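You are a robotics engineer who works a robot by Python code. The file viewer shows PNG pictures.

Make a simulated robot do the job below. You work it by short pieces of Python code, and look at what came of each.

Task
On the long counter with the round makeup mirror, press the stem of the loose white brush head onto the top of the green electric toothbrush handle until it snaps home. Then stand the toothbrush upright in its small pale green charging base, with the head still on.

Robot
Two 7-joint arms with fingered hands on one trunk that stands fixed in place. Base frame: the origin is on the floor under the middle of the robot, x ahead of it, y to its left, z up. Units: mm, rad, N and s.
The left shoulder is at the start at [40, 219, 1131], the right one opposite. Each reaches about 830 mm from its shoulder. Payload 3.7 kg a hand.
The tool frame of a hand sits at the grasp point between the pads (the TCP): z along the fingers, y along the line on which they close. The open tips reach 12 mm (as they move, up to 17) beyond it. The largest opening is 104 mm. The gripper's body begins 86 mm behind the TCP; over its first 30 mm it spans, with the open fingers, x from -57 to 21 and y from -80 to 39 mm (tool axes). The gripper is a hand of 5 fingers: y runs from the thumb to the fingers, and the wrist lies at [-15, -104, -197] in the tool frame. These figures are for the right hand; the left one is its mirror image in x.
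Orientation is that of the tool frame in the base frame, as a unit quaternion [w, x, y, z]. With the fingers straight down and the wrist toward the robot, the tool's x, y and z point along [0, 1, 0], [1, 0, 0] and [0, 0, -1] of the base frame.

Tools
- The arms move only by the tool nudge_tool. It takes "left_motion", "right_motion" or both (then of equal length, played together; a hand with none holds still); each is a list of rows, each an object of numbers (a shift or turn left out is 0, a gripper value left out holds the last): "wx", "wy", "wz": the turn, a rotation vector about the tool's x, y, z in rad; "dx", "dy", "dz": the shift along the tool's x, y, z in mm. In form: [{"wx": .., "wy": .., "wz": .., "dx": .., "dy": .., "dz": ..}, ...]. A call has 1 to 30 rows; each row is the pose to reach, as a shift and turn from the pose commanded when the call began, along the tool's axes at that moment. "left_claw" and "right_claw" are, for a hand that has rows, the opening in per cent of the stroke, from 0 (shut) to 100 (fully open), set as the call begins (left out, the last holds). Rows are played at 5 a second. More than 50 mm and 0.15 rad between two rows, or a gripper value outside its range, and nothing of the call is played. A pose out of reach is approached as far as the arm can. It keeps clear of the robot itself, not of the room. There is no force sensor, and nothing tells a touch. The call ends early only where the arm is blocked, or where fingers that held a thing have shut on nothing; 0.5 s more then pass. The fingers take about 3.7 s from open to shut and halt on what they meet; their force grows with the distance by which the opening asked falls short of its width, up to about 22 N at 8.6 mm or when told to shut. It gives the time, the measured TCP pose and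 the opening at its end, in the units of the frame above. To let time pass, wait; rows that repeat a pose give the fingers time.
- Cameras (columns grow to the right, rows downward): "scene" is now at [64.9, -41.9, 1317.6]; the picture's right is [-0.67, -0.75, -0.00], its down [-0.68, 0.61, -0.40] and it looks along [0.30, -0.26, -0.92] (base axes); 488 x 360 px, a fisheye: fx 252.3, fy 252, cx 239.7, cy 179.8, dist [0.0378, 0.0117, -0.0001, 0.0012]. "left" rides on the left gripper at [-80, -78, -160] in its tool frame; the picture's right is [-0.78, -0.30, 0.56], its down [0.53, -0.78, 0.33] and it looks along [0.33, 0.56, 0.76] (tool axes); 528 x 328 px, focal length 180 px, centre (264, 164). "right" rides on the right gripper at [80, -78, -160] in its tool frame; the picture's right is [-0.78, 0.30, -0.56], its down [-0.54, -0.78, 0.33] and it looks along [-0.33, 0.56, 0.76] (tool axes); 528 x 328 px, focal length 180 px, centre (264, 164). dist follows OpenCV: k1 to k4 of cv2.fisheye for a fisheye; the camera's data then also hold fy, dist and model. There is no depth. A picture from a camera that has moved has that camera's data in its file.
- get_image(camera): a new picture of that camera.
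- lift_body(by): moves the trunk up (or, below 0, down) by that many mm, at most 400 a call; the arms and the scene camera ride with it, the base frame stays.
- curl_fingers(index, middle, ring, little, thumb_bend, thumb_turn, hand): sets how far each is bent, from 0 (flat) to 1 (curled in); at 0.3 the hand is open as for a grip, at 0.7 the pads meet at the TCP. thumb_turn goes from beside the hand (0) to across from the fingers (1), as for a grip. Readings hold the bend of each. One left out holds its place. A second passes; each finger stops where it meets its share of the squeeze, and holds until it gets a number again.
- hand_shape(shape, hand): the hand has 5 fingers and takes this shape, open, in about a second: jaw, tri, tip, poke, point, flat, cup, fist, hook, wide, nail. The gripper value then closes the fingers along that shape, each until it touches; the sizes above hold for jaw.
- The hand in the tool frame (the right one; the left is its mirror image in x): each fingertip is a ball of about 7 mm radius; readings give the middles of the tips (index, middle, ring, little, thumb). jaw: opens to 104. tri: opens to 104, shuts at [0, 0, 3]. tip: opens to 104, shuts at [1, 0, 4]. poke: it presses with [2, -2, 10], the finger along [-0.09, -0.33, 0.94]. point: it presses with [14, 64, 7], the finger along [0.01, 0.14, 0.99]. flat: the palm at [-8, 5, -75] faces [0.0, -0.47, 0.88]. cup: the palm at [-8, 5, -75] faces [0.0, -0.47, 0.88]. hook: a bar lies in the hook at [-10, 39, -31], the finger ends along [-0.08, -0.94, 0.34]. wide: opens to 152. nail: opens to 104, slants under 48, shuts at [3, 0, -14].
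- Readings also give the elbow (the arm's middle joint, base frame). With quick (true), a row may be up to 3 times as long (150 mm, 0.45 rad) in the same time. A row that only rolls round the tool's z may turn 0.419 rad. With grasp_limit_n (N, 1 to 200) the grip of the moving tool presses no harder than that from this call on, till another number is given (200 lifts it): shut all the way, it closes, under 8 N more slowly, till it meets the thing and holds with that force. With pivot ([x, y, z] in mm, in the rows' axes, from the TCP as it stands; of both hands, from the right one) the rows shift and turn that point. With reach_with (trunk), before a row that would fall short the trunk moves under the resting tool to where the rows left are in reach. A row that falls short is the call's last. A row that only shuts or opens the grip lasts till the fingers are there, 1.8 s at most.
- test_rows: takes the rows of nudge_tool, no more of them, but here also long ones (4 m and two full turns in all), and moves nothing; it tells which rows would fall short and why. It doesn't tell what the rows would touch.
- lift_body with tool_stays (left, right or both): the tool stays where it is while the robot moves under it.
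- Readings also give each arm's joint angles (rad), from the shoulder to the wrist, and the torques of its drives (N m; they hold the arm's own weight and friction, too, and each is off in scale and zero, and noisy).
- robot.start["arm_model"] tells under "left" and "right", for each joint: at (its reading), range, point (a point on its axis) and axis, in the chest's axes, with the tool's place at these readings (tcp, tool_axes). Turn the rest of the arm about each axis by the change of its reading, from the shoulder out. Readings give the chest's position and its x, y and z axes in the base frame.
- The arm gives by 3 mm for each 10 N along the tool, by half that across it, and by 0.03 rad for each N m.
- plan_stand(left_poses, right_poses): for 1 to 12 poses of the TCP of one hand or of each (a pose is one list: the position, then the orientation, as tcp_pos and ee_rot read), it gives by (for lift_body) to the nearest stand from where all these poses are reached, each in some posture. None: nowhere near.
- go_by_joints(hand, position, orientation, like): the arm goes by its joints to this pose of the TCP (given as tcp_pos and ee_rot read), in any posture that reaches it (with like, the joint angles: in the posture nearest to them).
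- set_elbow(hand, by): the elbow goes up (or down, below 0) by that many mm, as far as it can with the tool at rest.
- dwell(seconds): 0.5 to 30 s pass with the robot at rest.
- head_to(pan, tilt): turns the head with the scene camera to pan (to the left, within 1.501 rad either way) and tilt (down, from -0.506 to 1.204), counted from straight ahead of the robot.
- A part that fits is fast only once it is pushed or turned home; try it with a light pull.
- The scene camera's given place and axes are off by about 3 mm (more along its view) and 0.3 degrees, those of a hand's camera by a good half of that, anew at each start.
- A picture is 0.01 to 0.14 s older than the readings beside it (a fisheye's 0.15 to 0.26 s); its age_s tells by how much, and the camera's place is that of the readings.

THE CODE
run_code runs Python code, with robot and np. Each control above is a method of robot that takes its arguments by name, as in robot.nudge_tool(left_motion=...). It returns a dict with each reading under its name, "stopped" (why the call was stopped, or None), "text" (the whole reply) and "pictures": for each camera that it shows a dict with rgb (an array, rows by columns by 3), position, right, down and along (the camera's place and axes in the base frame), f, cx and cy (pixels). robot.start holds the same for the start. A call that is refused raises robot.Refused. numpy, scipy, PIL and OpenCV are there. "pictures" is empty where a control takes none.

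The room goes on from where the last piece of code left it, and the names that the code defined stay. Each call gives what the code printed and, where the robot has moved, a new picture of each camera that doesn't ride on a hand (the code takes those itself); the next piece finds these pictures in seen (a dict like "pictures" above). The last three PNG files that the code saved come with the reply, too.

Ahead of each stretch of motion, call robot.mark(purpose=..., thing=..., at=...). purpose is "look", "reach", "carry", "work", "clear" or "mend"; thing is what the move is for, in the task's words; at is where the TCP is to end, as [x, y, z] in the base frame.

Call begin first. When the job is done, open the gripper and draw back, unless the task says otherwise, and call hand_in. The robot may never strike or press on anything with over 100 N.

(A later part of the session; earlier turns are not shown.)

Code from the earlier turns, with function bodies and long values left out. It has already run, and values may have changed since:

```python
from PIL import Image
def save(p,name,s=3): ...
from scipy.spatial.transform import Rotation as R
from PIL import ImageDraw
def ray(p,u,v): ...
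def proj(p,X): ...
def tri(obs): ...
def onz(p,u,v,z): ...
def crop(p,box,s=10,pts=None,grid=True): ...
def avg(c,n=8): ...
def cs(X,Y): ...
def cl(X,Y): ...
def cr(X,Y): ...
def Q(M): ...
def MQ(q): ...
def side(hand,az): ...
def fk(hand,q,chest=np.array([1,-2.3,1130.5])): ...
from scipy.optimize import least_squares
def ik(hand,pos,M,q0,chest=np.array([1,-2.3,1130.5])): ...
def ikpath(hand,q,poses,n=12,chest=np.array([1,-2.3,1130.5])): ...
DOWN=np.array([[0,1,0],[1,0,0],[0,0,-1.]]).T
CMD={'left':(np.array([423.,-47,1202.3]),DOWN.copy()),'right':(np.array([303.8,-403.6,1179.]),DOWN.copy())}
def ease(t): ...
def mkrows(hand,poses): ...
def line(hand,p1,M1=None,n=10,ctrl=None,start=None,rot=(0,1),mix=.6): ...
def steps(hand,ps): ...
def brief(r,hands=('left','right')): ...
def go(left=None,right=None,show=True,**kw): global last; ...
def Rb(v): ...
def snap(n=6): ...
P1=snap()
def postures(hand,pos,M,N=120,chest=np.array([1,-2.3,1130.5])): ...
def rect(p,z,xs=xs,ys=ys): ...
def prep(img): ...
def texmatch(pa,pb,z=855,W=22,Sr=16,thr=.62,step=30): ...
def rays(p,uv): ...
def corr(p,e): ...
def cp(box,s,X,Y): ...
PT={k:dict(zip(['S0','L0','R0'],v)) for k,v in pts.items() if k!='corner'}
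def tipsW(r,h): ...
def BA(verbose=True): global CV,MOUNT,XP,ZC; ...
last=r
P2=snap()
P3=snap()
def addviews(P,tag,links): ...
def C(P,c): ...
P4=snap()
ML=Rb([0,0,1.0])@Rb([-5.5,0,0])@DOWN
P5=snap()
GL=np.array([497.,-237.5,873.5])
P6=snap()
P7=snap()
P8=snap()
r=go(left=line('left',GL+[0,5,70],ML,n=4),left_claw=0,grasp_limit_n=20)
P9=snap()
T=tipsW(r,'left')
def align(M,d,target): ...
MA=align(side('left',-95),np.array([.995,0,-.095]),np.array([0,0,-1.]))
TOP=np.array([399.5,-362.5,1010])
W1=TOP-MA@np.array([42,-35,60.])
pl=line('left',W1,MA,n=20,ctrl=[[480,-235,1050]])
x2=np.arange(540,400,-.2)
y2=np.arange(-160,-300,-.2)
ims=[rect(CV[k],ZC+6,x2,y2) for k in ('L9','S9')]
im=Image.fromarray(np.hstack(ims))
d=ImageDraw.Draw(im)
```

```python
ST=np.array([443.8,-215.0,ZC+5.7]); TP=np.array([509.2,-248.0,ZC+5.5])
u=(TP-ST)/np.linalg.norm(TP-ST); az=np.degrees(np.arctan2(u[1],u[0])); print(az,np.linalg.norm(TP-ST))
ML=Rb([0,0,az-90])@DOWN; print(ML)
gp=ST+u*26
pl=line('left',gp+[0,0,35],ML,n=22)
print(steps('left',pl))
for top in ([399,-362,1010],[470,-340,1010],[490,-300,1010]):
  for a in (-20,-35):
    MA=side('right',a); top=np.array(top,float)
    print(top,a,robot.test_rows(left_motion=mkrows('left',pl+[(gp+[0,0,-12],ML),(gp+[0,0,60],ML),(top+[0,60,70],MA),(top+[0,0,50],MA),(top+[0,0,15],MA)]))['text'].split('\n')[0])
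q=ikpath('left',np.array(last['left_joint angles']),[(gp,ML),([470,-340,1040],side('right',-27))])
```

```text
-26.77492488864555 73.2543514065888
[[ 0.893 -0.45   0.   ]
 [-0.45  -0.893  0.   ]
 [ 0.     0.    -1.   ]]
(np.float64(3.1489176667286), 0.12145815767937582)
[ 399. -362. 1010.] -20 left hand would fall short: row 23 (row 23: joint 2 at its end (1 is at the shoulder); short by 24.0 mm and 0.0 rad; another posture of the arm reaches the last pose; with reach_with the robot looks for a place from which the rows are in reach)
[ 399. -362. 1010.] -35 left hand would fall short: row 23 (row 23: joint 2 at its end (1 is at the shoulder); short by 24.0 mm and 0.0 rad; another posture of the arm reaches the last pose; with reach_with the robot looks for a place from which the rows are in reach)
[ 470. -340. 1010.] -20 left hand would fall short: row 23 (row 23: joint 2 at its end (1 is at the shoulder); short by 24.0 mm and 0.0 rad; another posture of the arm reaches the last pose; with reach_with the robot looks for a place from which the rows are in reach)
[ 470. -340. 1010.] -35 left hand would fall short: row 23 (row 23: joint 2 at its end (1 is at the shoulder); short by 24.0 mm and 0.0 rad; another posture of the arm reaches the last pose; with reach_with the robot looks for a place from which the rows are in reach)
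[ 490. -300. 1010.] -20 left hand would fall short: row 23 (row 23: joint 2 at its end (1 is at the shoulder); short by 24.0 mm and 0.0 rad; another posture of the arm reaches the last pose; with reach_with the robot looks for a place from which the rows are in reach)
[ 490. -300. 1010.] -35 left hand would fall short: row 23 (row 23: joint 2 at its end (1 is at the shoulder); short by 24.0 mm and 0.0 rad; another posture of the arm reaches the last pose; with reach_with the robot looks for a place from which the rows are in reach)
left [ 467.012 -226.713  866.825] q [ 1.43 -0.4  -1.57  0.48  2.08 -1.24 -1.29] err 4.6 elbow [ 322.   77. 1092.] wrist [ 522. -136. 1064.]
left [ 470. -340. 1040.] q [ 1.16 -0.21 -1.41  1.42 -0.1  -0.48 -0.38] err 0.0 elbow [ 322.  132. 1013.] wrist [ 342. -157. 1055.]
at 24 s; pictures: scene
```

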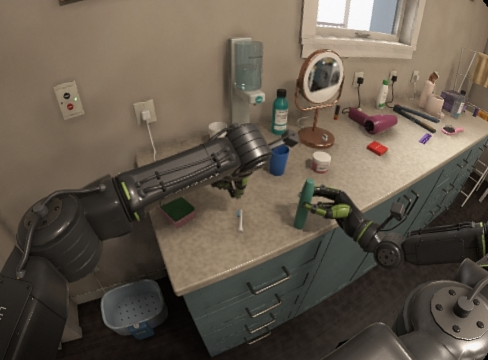

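```python
gp=ST+u*22
robot.mark(purpose="mend",thing="white brush head",at=(gp+[0,0,-8]).round().tolist())
r=robot.hand_shape(shape='nail',hand='left'); last=r; brief(r,['left'])
for lean in (0,2,3,4,6):
    M=ML@Rb([0,lean,0])
    pl=line('left',gp+[0,0,35],M,n=20)
    print(lean,M[:,2],robot.test_rows(left_motion=mkrows('left',pl+[(gp+[0,0,z],M) for z in (25,15,5,-2,-8,-14)]))['text'].split('\n')[0])
```

```text
t 25.3 stopped None chest [0.5, -3.6, 1130.9]
left [497.1, -230.6, 945.6] dpos [-0.1 -0.1 -0.1] drot [ 0.    -0.    -0.001] gap 93.9 
  bend [0.33, 0.91, 0.95, 0.96, 0.35, 0.98] tips [[-0.7, 55.5, 4.0], [8.8, -4.9, -44.0], [24.6, -7.9, -56.3], [36.6, -9.0, -61.1], [-0.2, -54.9, 3.3]] 
  q [1.574, -0.347, -1.534, 1.087, 0.927, -1.445, 1.517] tau [19.0, 0.18, 3.67, -0.46, -1.01, 0.28, -0.03] elbow [332.5, 92.7, 1132.0]
0 [ 0.  0. -1.] every row is in reach
2 [ 0.031 -0.016 -0.999] every row is in reach
3 [ 0.047 -0.024 -0.999] every row is in reach
4 [ 0.062 -0.031 -0.998] every row is in reach
6 [ 0.093 -0.047 -0.995] every row is in reach
at 26 s; pictures: scene
```

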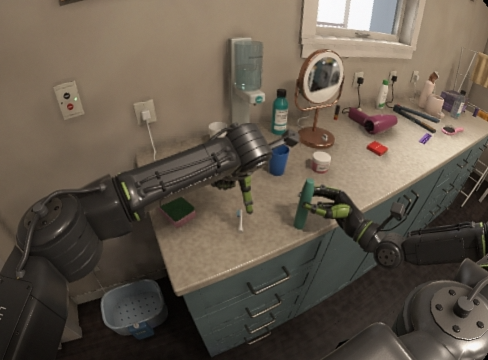

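```python
ML2=ML@Rb([0,2,0])
r=go(left=line('left',gp+[0,0,30]+ML2[:,0]*2,ML2,n=20),left_claw=22)
P10=snap()
T=tipsW(r,'left'); print(T)
crop(C(P10,'left'),(215,130,345,240),10,proj(C(P10,'left'),np.vstack([T[[0,4]],ST,TP]))).save('a.png')
crop(C(P10,'right'),(170,190,280,280),12,proj(C(P10,'right'),np.vstack([T[[0,4]],ST,TP]))).save('b.png')
crop(C(P10,'scene'),(190,160,290,240),12,proj(C(P10,'scene'),np.vstack([T[[0,4]],ST,TP]))).save('c.png')
```

```text
t 32.8 stopped None chest [0.7, -3.5, 1131.2]
left [464.9, -225.5, 896.4] dpos [-0.3  0.3 -0.5] drot [-0.001  0.004  0.001] gap 22.2 
  bend [0.72, 0.93, 0.95, 0.96, 0.5, 1.0] tips [[-2.3, 18.4, -13.8], [9.5, -3.9, -47.5], [24.6, -7.9, -56.3], [35.8, -8.0, -62.8], [-2.1, -19.1, -14.3]] 
  q [1.438, -0.347, -1.407, 0.606, 1.911, -1.276, -1.192] tau [20.66, -0.75, 2.31, 2.12, 0.87, 0.6, 0.02] elbow [328.3, 92.4, 1097.5]
[[ 454.204 -240.673  910.172]
 [ 473.859 -225.493  944.164]
 [ 488.903 -228.556  953.424]
 [ 498.773 -233.39   960.274]
 [ 471.227 -207.257  910.573]]
at 33 s; pictures: scene, a.png, b.png, c.png
```

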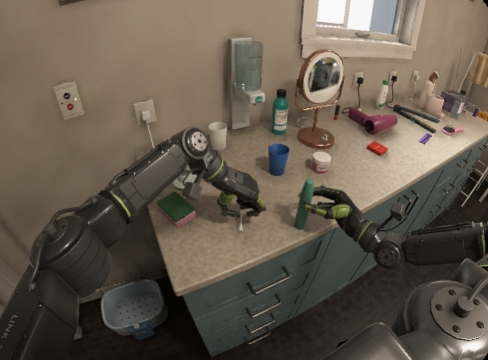

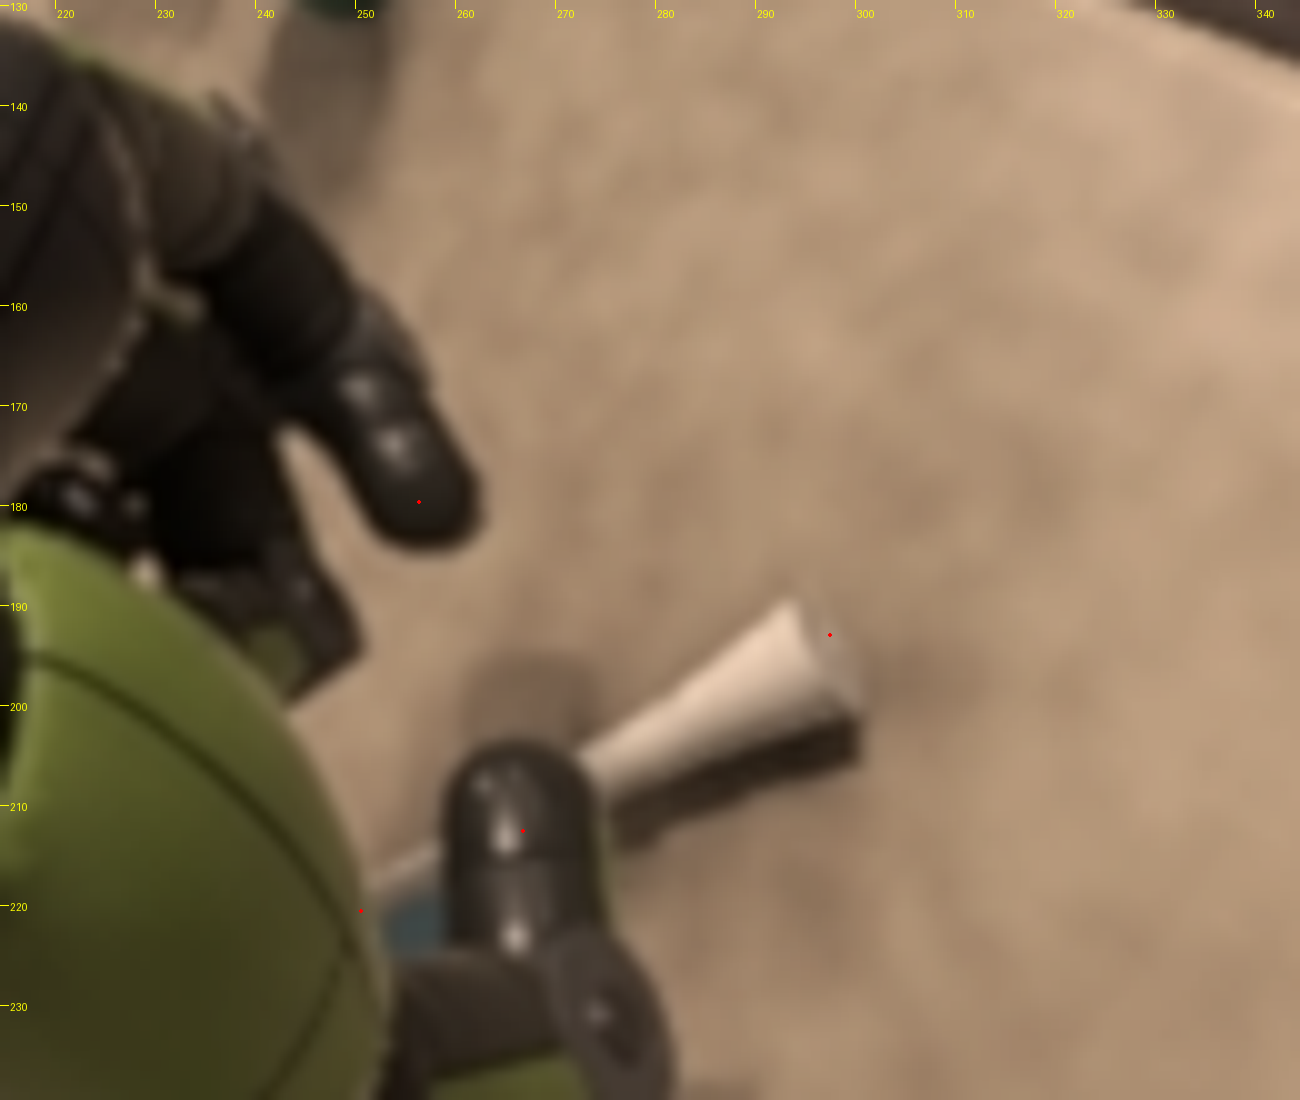

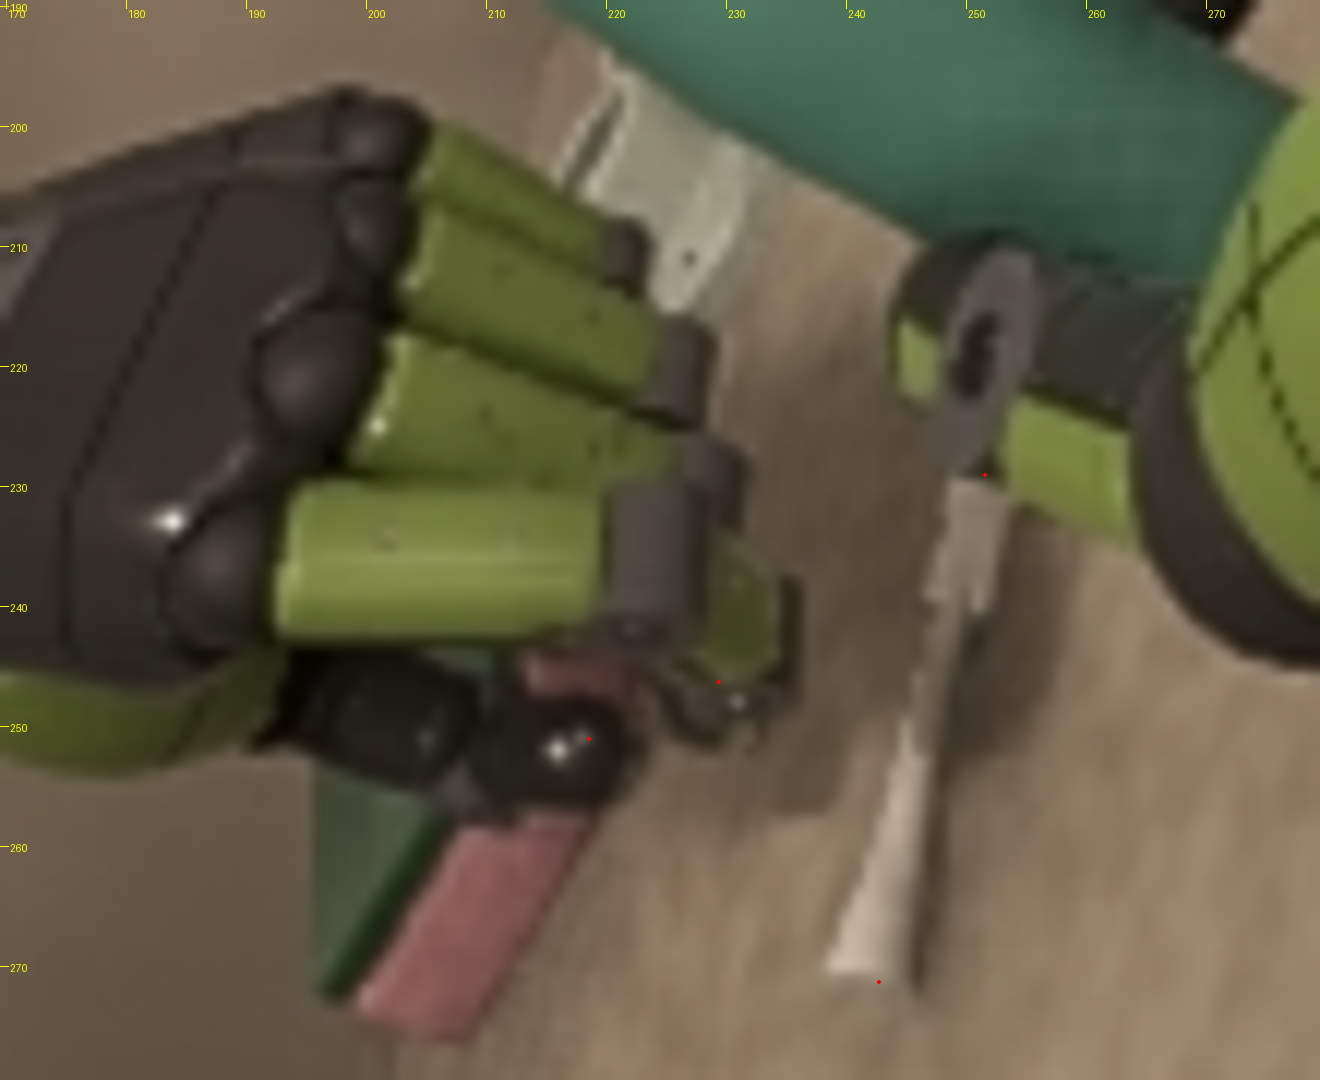

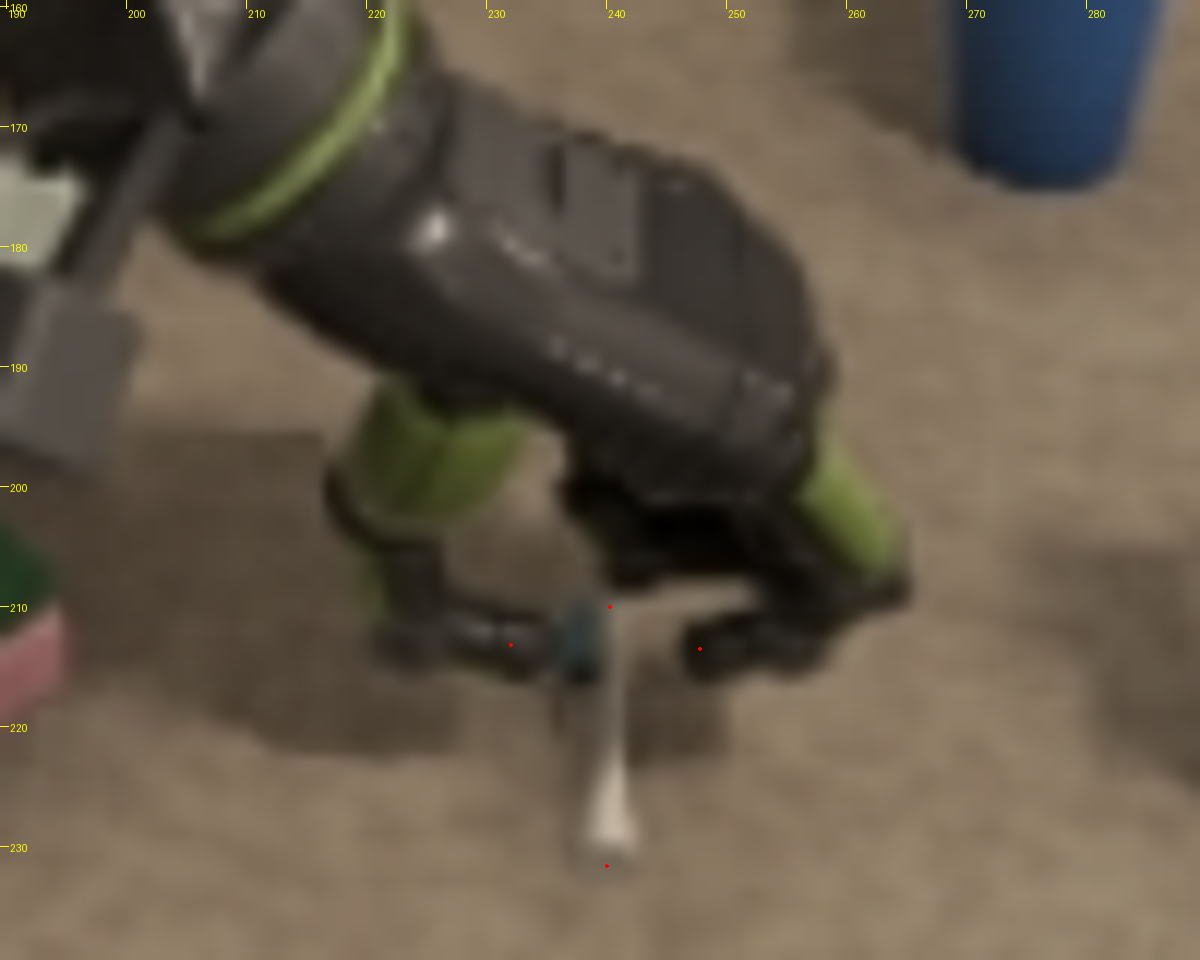

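```python
addviews(P10,'10',[('L9','L10'),('L1','L10'),('R9','R10'),('R0','R10')])
PT['stem2']={'L10':cp((215,130),10,828,653),'R10':cp((170,190),12,878,986)}
BA(False); print(XP['stem2'])
def toolpt(P,h,W): return MQ(P['r'][h+'_ee_rot']).T@(np.array(W)-P['r'][h+'_tcp_pos'])
print('stem in tool',toolpt(P10,'left',XP['stem2']),toolpt(P10,'left',onz(C(P10,'left'),*PT['stem2']['L10'],ZC+5.8)),'neck',toolpt(P10,'left',onz(CV['L10'],*cp((215,130),10,600,772),ZC+5.6)))
```

```text
Z 860.9141498976968 +- 0.4502067657202078
scene [ 2.023  1.265 -0.401] [-0.391  0.326 -0.037]
left [ 0.428 -0.359 -0.834] [ 0.063  0.114 -0.088]
right [ 0.214 -0.198  1.332] [ 0.061 -0.213  0.088]
[ 444.807 -214.782  866.545]
stem in tool [-23.695  -0.625  29.122] [-23.497  -1.082  28.957] neck [ 8.892  0.898 30.183]
at 33 s; pictures: none, as the robot has not moved
```

```python
g=CMD['left'][0].copy(); g[2]=855.0
r=go(left=line('left',g,ML2,n=7,mix=.85))
P11=snap()
T=tipsW(r,'left'); print(T[[0,4]])
def look(P,bl=(215,130,345,240),br=(170,190,280,280),bs=(190,160,290,240),pts=None):
    for c,b,n in (('left',bl,'a'),('right',br,'b'),('scene',bs,'c')):
        if b: crop(C(P,c),b,max(3,int(1100/(b[2]-b[0]))),None if pts is None else proj(C(P,c),pts)).save(n+'.png')
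look(P11,pts=T[[0,4]])
```

```text
t 34.5 stopped None chest [0.7, -3.5, 1131.2]
left [463.8, -226.9, 853.0] dpos [-1.4 -1.1 -2. ] drot [-0.001  0.002  0.003] gap 22.2 
  bend [0.72, 0.93, 0.95, 0.96, 0.5, 1.0] tips [[-2.3, 18.4, -13.8], [9.5, -3.9, -47.5], [24.6, -7.9, -56.3], [35.8, -8.0, -62.8], [-2.1, -19.1, -14.3]] 
  q [1.36, -0.368, -1.417, 0.55, 1.873, -1.239, -1.253] tau [20.66, -2.04, 2.5, 1.78, 0.87, 0.49, -0.04] elbow [324.3, 87.6, 1073.6]
[[ 453.107 -242.087  866.759]
 [ 470.063 -208.638  867.176]]
at 35 s; pictures: scene, a.png, b.png, c.png
```

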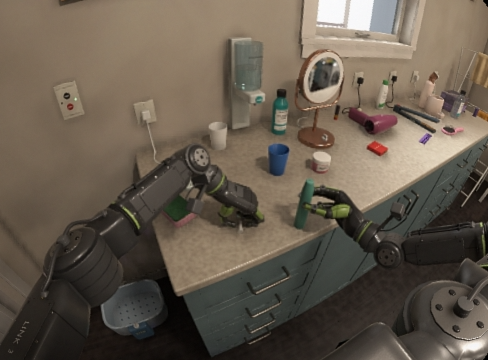

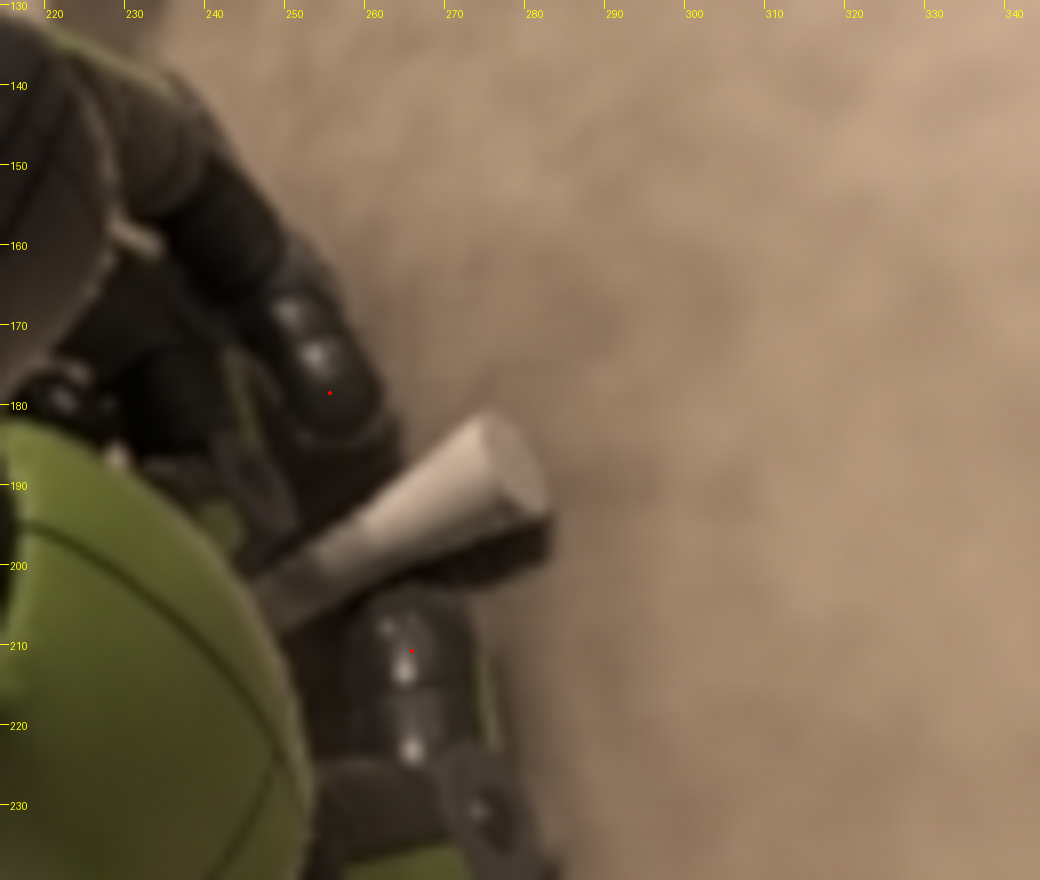

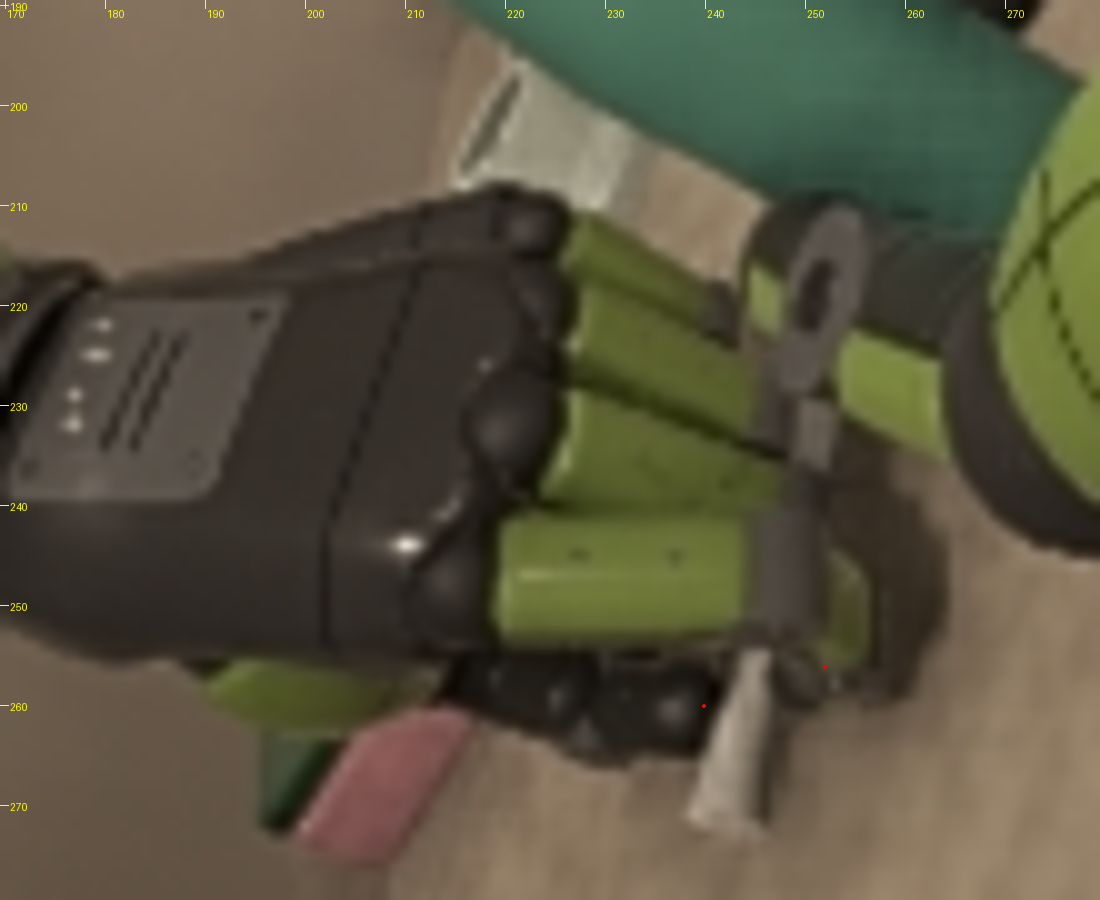

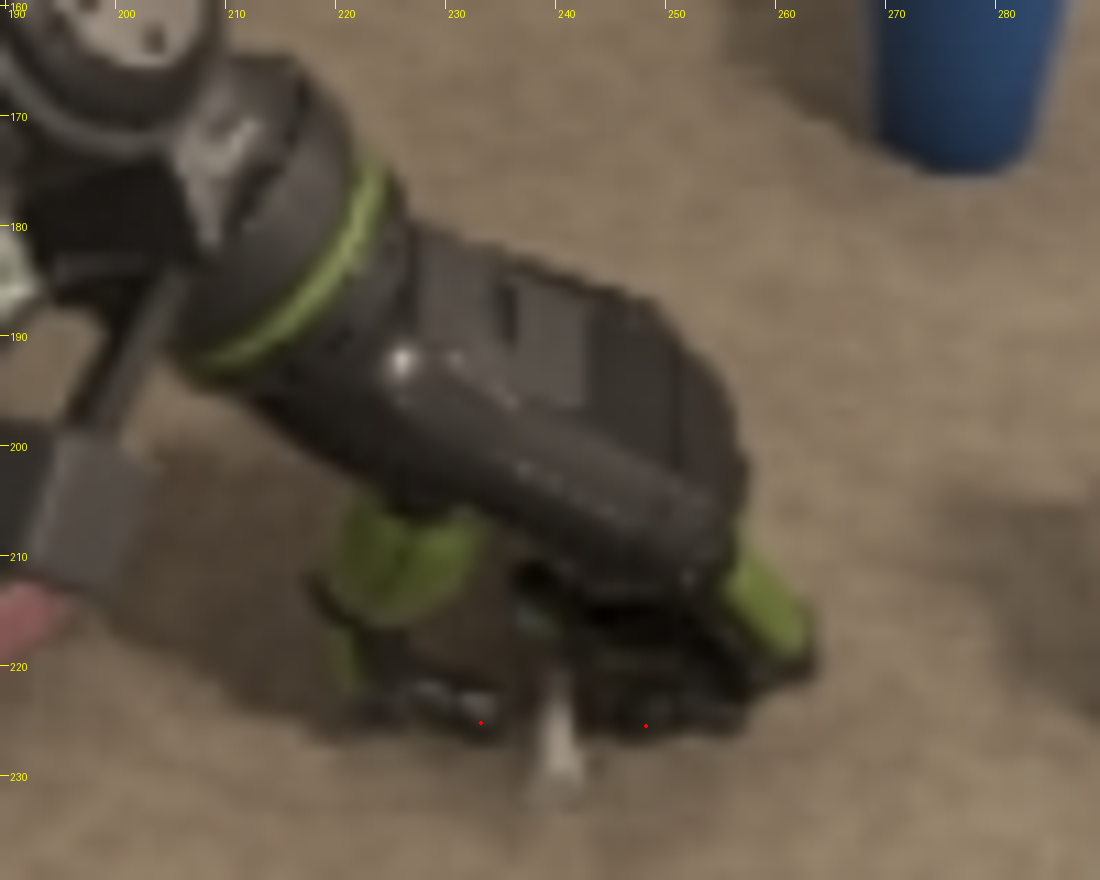

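```python
SN=[P1,P2,P3,P4,P5,P6,P7,P8,P9,P10,P11]
def camM(p): return R.from_matrix(np.stack([p['right'],p['down'],p['along']],1)).as_matrix()
NOM={}
for h in ('left','right'):
    a=np.array([toolpt(P,h,P[h]['position']) for P in SN]); Rs=R.from_matrix([MQ(P['r'][h+'_ee_rot']).T@camM(P[h]) for P in SN])
    print(h,a.mean(0),a.std(0),(Rs*Rs.mean().inv()).as_rotvec().std(0)); NOM[h]=(a.mean(0),Rs.mean().as_matrix())
mx=np.array([-1,1,1]); m=(NOM['left'][0]*mx+NOM['right'][0])/2; print(m)
NOM['left']=(m*mx,NOM['left'][1]); NOM['right']=(m,NOM['right'][1])
def toolcam(P,h):
    p=dict(P[h]); p['position']=NOM[h][0]; p['right'],p['down'],p['along']=NOM[h][1].T; return corr(p,MOUNT[h])
def refine(P,c,refs=('L1','R0','L9','R5'),quiet=False):
    p=C(P,c); W=[];U=[]
    for k in refs:
        mm=texmatch(CV[k],p,z=ZC,Sr=8,step=22)
        if len(mm): d=rays(CV[k],mm[:,0]); W.append(CV[k]['position']+d*((ZC-CV[k]['position'][2])/d[:,2:])); U.append(mm[:,1])
    if not W: print(c,'no texture'); return p
    W=np.vstack(W);U=np.vstack(U); sc=np.array([.7,.7,.7,.002,.002,.002])
    s=least_squares(lambda x:np.r_[x,(proj(corr(P[c],MOUNT[c]+x*sc),W)-U).ravel()/.25],np.zeros(6),loss='soft_l1',f_scale=1.5)
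    if not quiet: print(c,len(W),'matches; shift',(s.x*sc)[:3],'res',np.median(abs(s.fun[6:]))*.25,'sd',np.sqrt(np.diag(np.linalg.inv(s.jac.T@s.jac)))[:3]*.7)
    return corr(P[c],MOUNT[c]+s.x*sc)
def truetool(P,h,cv):
    t=toolcam(P,h); M=camM(cv)@camM(t).T; return cv['position']-M@t['position'],M
cv=refine(P11,'left',refs=('L1','L10','R0')); p,M=truetool(P11,'left',cv); print(p,(p+np.array(last['left_fingertips'])@M.T)[[0,4]])
print('stem in tool',M.T@(XP['stem2']-p),M.T@(onz(cv,*cp((215,130),8,516,465),866.6)-p))
for P in (P6,P7):
    cv=refine(P,'left'); print(truetool(P,'left',cv)[0],P['r']['left_tcp_pos'])
```

```text
left [ -80.509  -77.458 -159.112] [0.678 0.846 1.361] [0.001 0.001 0.001]
right [  80.079  -77.977 -160.122] [0.424 0.458 1.087] [0.001 0.001 0.001]
[  80.294  -77.717 -159.617]
left 43 matches; shift [-1.844 -1.428 -0.177] res 0.08738973246303772 sd [0.226 0.297 0.214]
[ 463.191 -227.691  856.013] [[ 452.532 -242.884  869.791]
 [ 469.5   -209.441  870.184]]
stem in tool [-21.886  -3.272 -11.218] [-22.277  -3.743 -11.286]
left 385 matches; shift [-1.887 -0.023 -1.665] res 0.039460903701439065 sd [0.082 0.09  0.063]
[ 497.186 -234.927  874.125] [497.0, -235.4, 873.8]
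left 389 matches; shift [-0.833 -0.121 -0.817] res 0.038357901563209396 sd [0.082 0.087 0.058]
[ 497.204 -235.023  874.62 ] [497.0, -235.4, 874.3]
at 35 s; pictures: none, as the robot has not moved
```

```python
g=CMD['left'][0]+ML2[:,1]*-2.2+[0,0,-2.5]
r=go(left=line('left',g,ML2,n=2))
P12=snap()
cv=refine(P12,'left',refs=('L1','L10','R0')); p,M=truetool(P12,'left',cv); print(p,(p+np.array(last['left_fingertips'])@M.T)[[0,4]])
print('stem in tool',M.T@(XP['stem2']-p))
look(P12,bs=None)
```

```text
t 35.2 stopped None chest [0.5, -3.5, 1131.2]
left [465.5, -224.9, 854.7] dpos [-0.7 -1.1  2.2] drot [-0.003  0.005  0.003] gap 22.9 
  bend [0.72, 0.93, 0.95, 0.96, 0.5, 1.0] tips [[-2.3, 18.4, -13.8], [9.5, -3.9, -47.5], [24.6, -7.9, -56.3], [35.8, -8.0, -62.8], [-2.1, -19.1, -14.3]] 
  q [1.356, -0.368, -1.415, 0.541, 1.873, -1.239, -1.264] tau [19.09, -2.25, 1.8, 2.22, 0.52, 0.26, 0.05] elbow [324.1, 86.0, 1075.1]
left 56 matches; shift [-2.341 -1.99   0.832] res 0.08865543641149998 sd [0.211 0.294 0.191]
[ 464.496 -226.206  854.224] [[ 453.807 -241.405  867.973]
 [ 470.787 -207.968  868.42 ]]
stem in tool [-22.317  -1.363 -13.041]
at 35 s; pictures: scene, a.png, b.png
```

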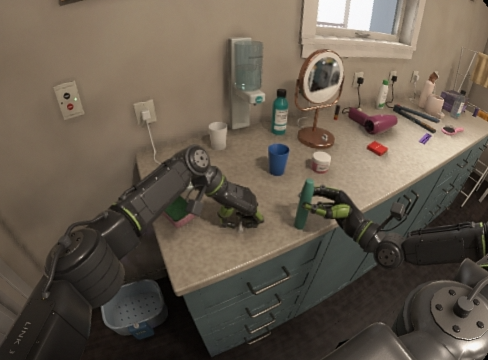

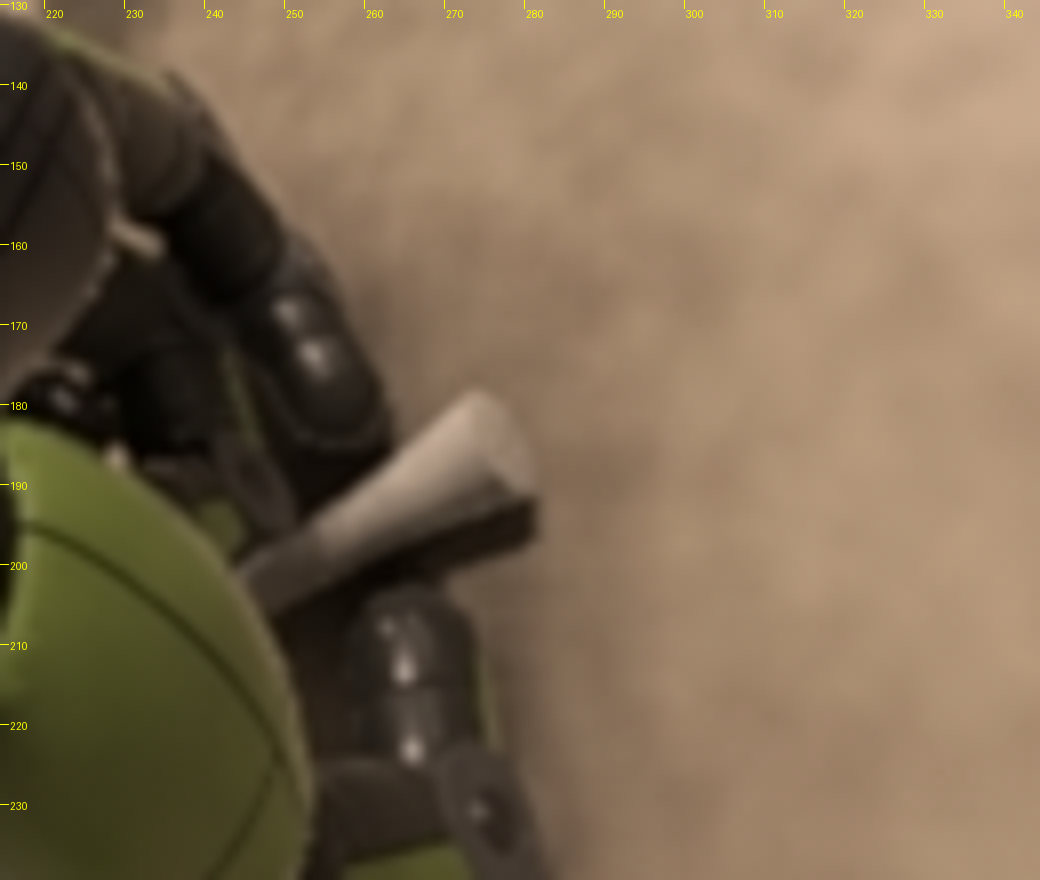

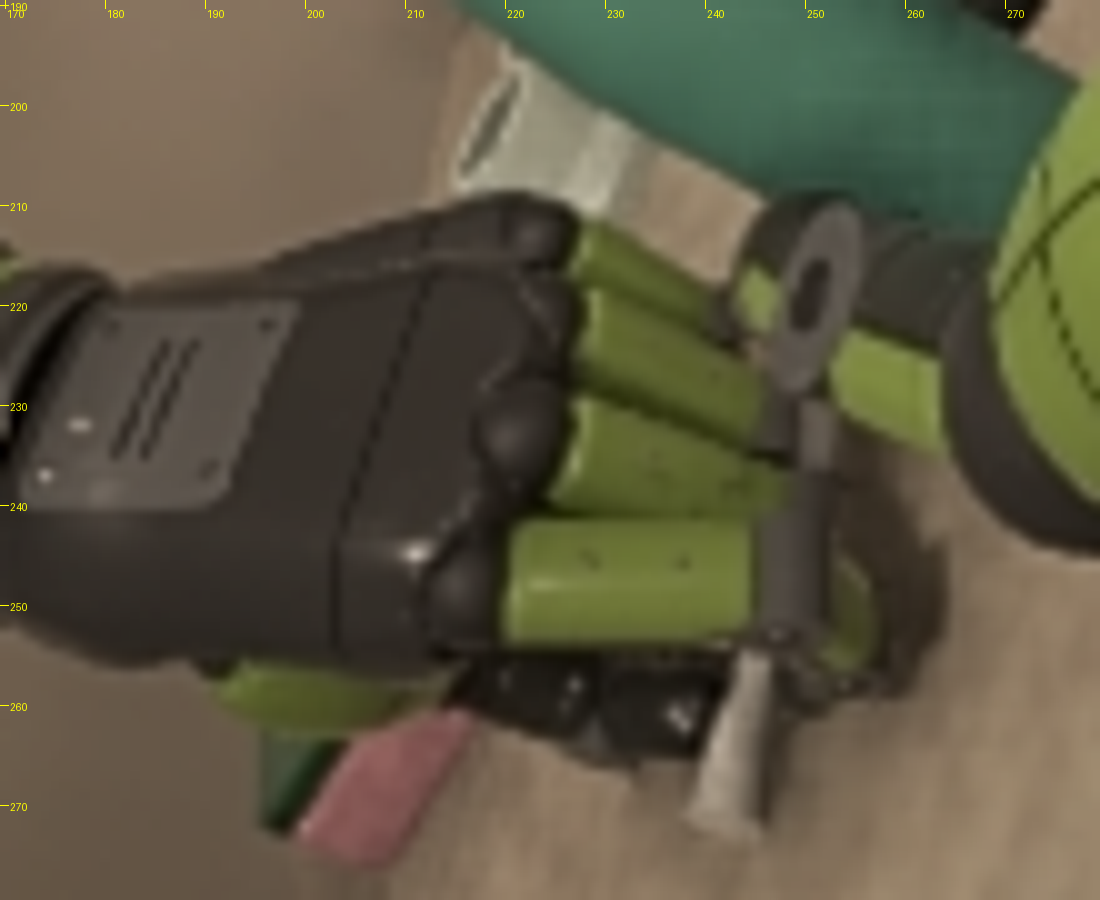

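```python
r=go(left=[CMD['left']],left_claw=0,grasp_limit_n=5); brief(r,['right'])
P13=snap(); look(P13,br=(170,140,330,290),bs=None)
```

```text
t 36.7 stopped None chest [0.2, -3.4, 1131.2]
left [465.4, -225.5, 852.3] dpos [-0.8 -1.7 -0.2] drot [-0.003  0.005  0.003] gap 10.4 
  bend [0.74, 0.96, 0.99, 0.99, 0.5, 1.0] tips [[-3.0, 10.5, -14.8], [8.5, -3.6, -51.5], [24.0, -7.3, -60.5], [35.9, -7.7, -66.0], [-3.0, -12.9, -16.2]] 
  q [1.356, -0.368, -1.415, 0.543, 1.871, -1.241, -1.264] tau [19.75, -1.11, 1.83, 1.18, 0.43, 0.44, -0.1] elbow [324.1, 86.0, 1075.1]
t 36.7 stopped None chest [0.2, -3.4, 1131.2]
right [399.1, -365.5, 952.0] dpos [ 0.1 -0.5  0. ] drot [ 0.005 -0.002 -0.002] gap 18.8 
  bend [0.63, 0.63, 1.0, 1.0, 0.61, 1.0] tips [[7.5, 15.6, 3.6], [-8.7, 16.4, 3.7], [-24.8, -4.4, -65.2], [-35.8, -5.5, -69.8], [0.0, -21.3, 3.6]] 
  q [1.297, 1.78, -2.107, 2.124, 1.534, 0.731, 1.274] tau [2.61, 4.38, 5.79, 1.9, -0.17, 1.04, 0.01] elbow [-9.0, -532.8, 1134.2]
at 37 s; pictures: scene, a.png, b.png
```

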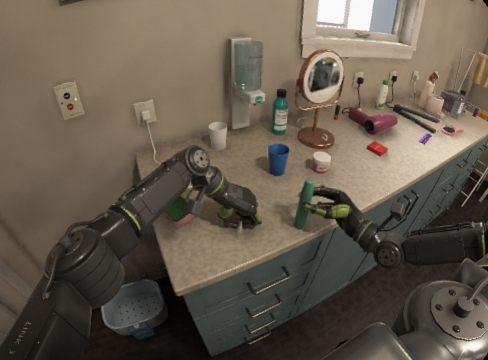

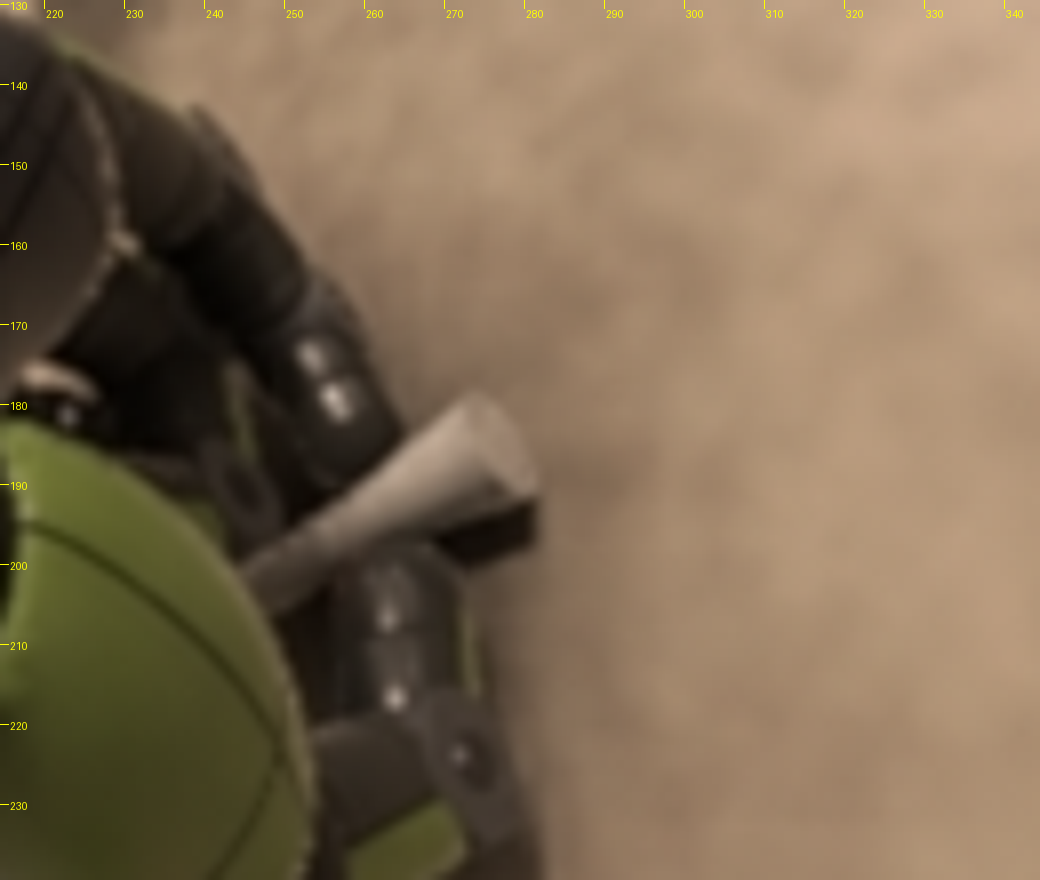

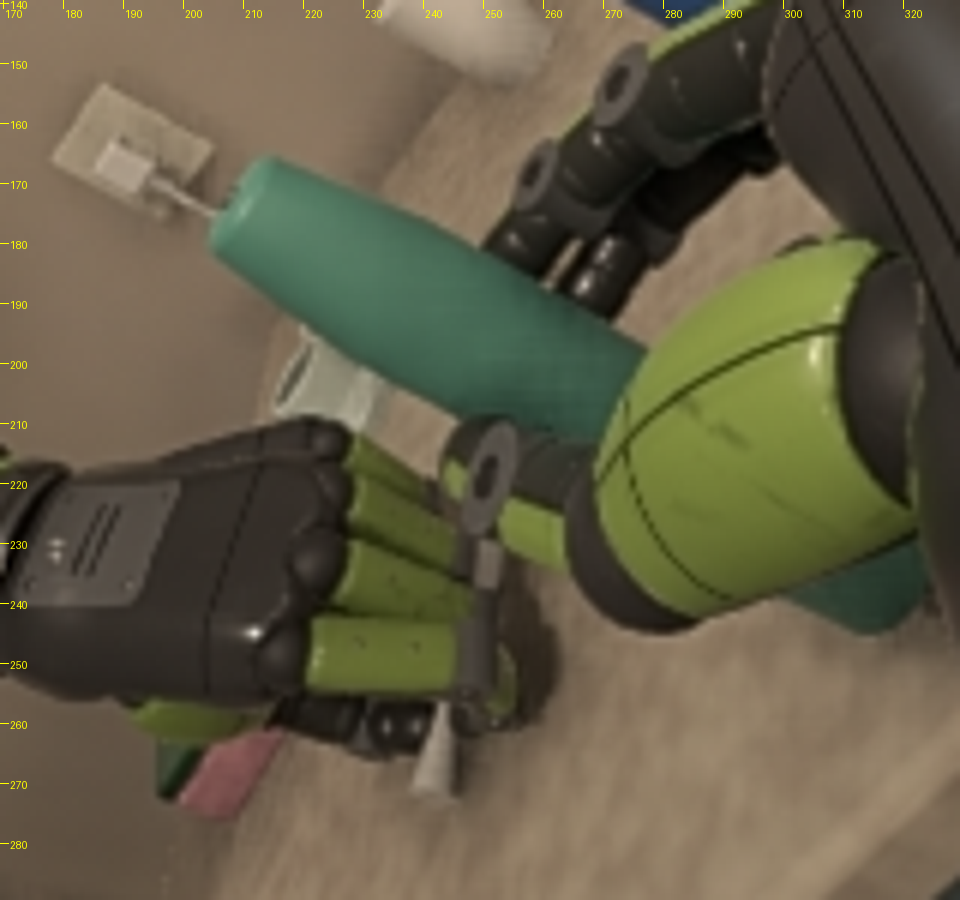

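```python
p0=CMD['left'][0]
r=go(left=[(p0+[0,0,z],ML2) for z in (0,0,1,3,7,13,20,25)],grasp_limit_n=9)
P14=snap(); look(P14,br=(170,190,280,280),bs=(190,160,290,240))
```

```text
t 38.8 stopped None chest [0.7, -3.6, 1130.6]
left [465.7, -223.9, 876.7] dpos [-0.5 -0.1 -0.8] drot [-0.003  0.005  0.003] gap 7.8 
  bend [0.75, 1.0, 1.0, 1.0, 0.5, 1.0] tips [[-4.5, 8.8, -15.0], [8.6, -1.9, -58.9], [25.0, -5.1, -65.0], [36.4, -4.3, -70.5], [-3.3, -11.6, -15.4]] 
  q [1.417, -0.351, -1.454, 0.583, 1.941, -1.246, -1.227] tau [21.24, -1.61, 2.77, 0.9, 0.95, 0.39, -0.01] elbow [328.8, 90.7, 1086.6]
at 39 s; pictures: scene, a.png, b.png, c.png
```

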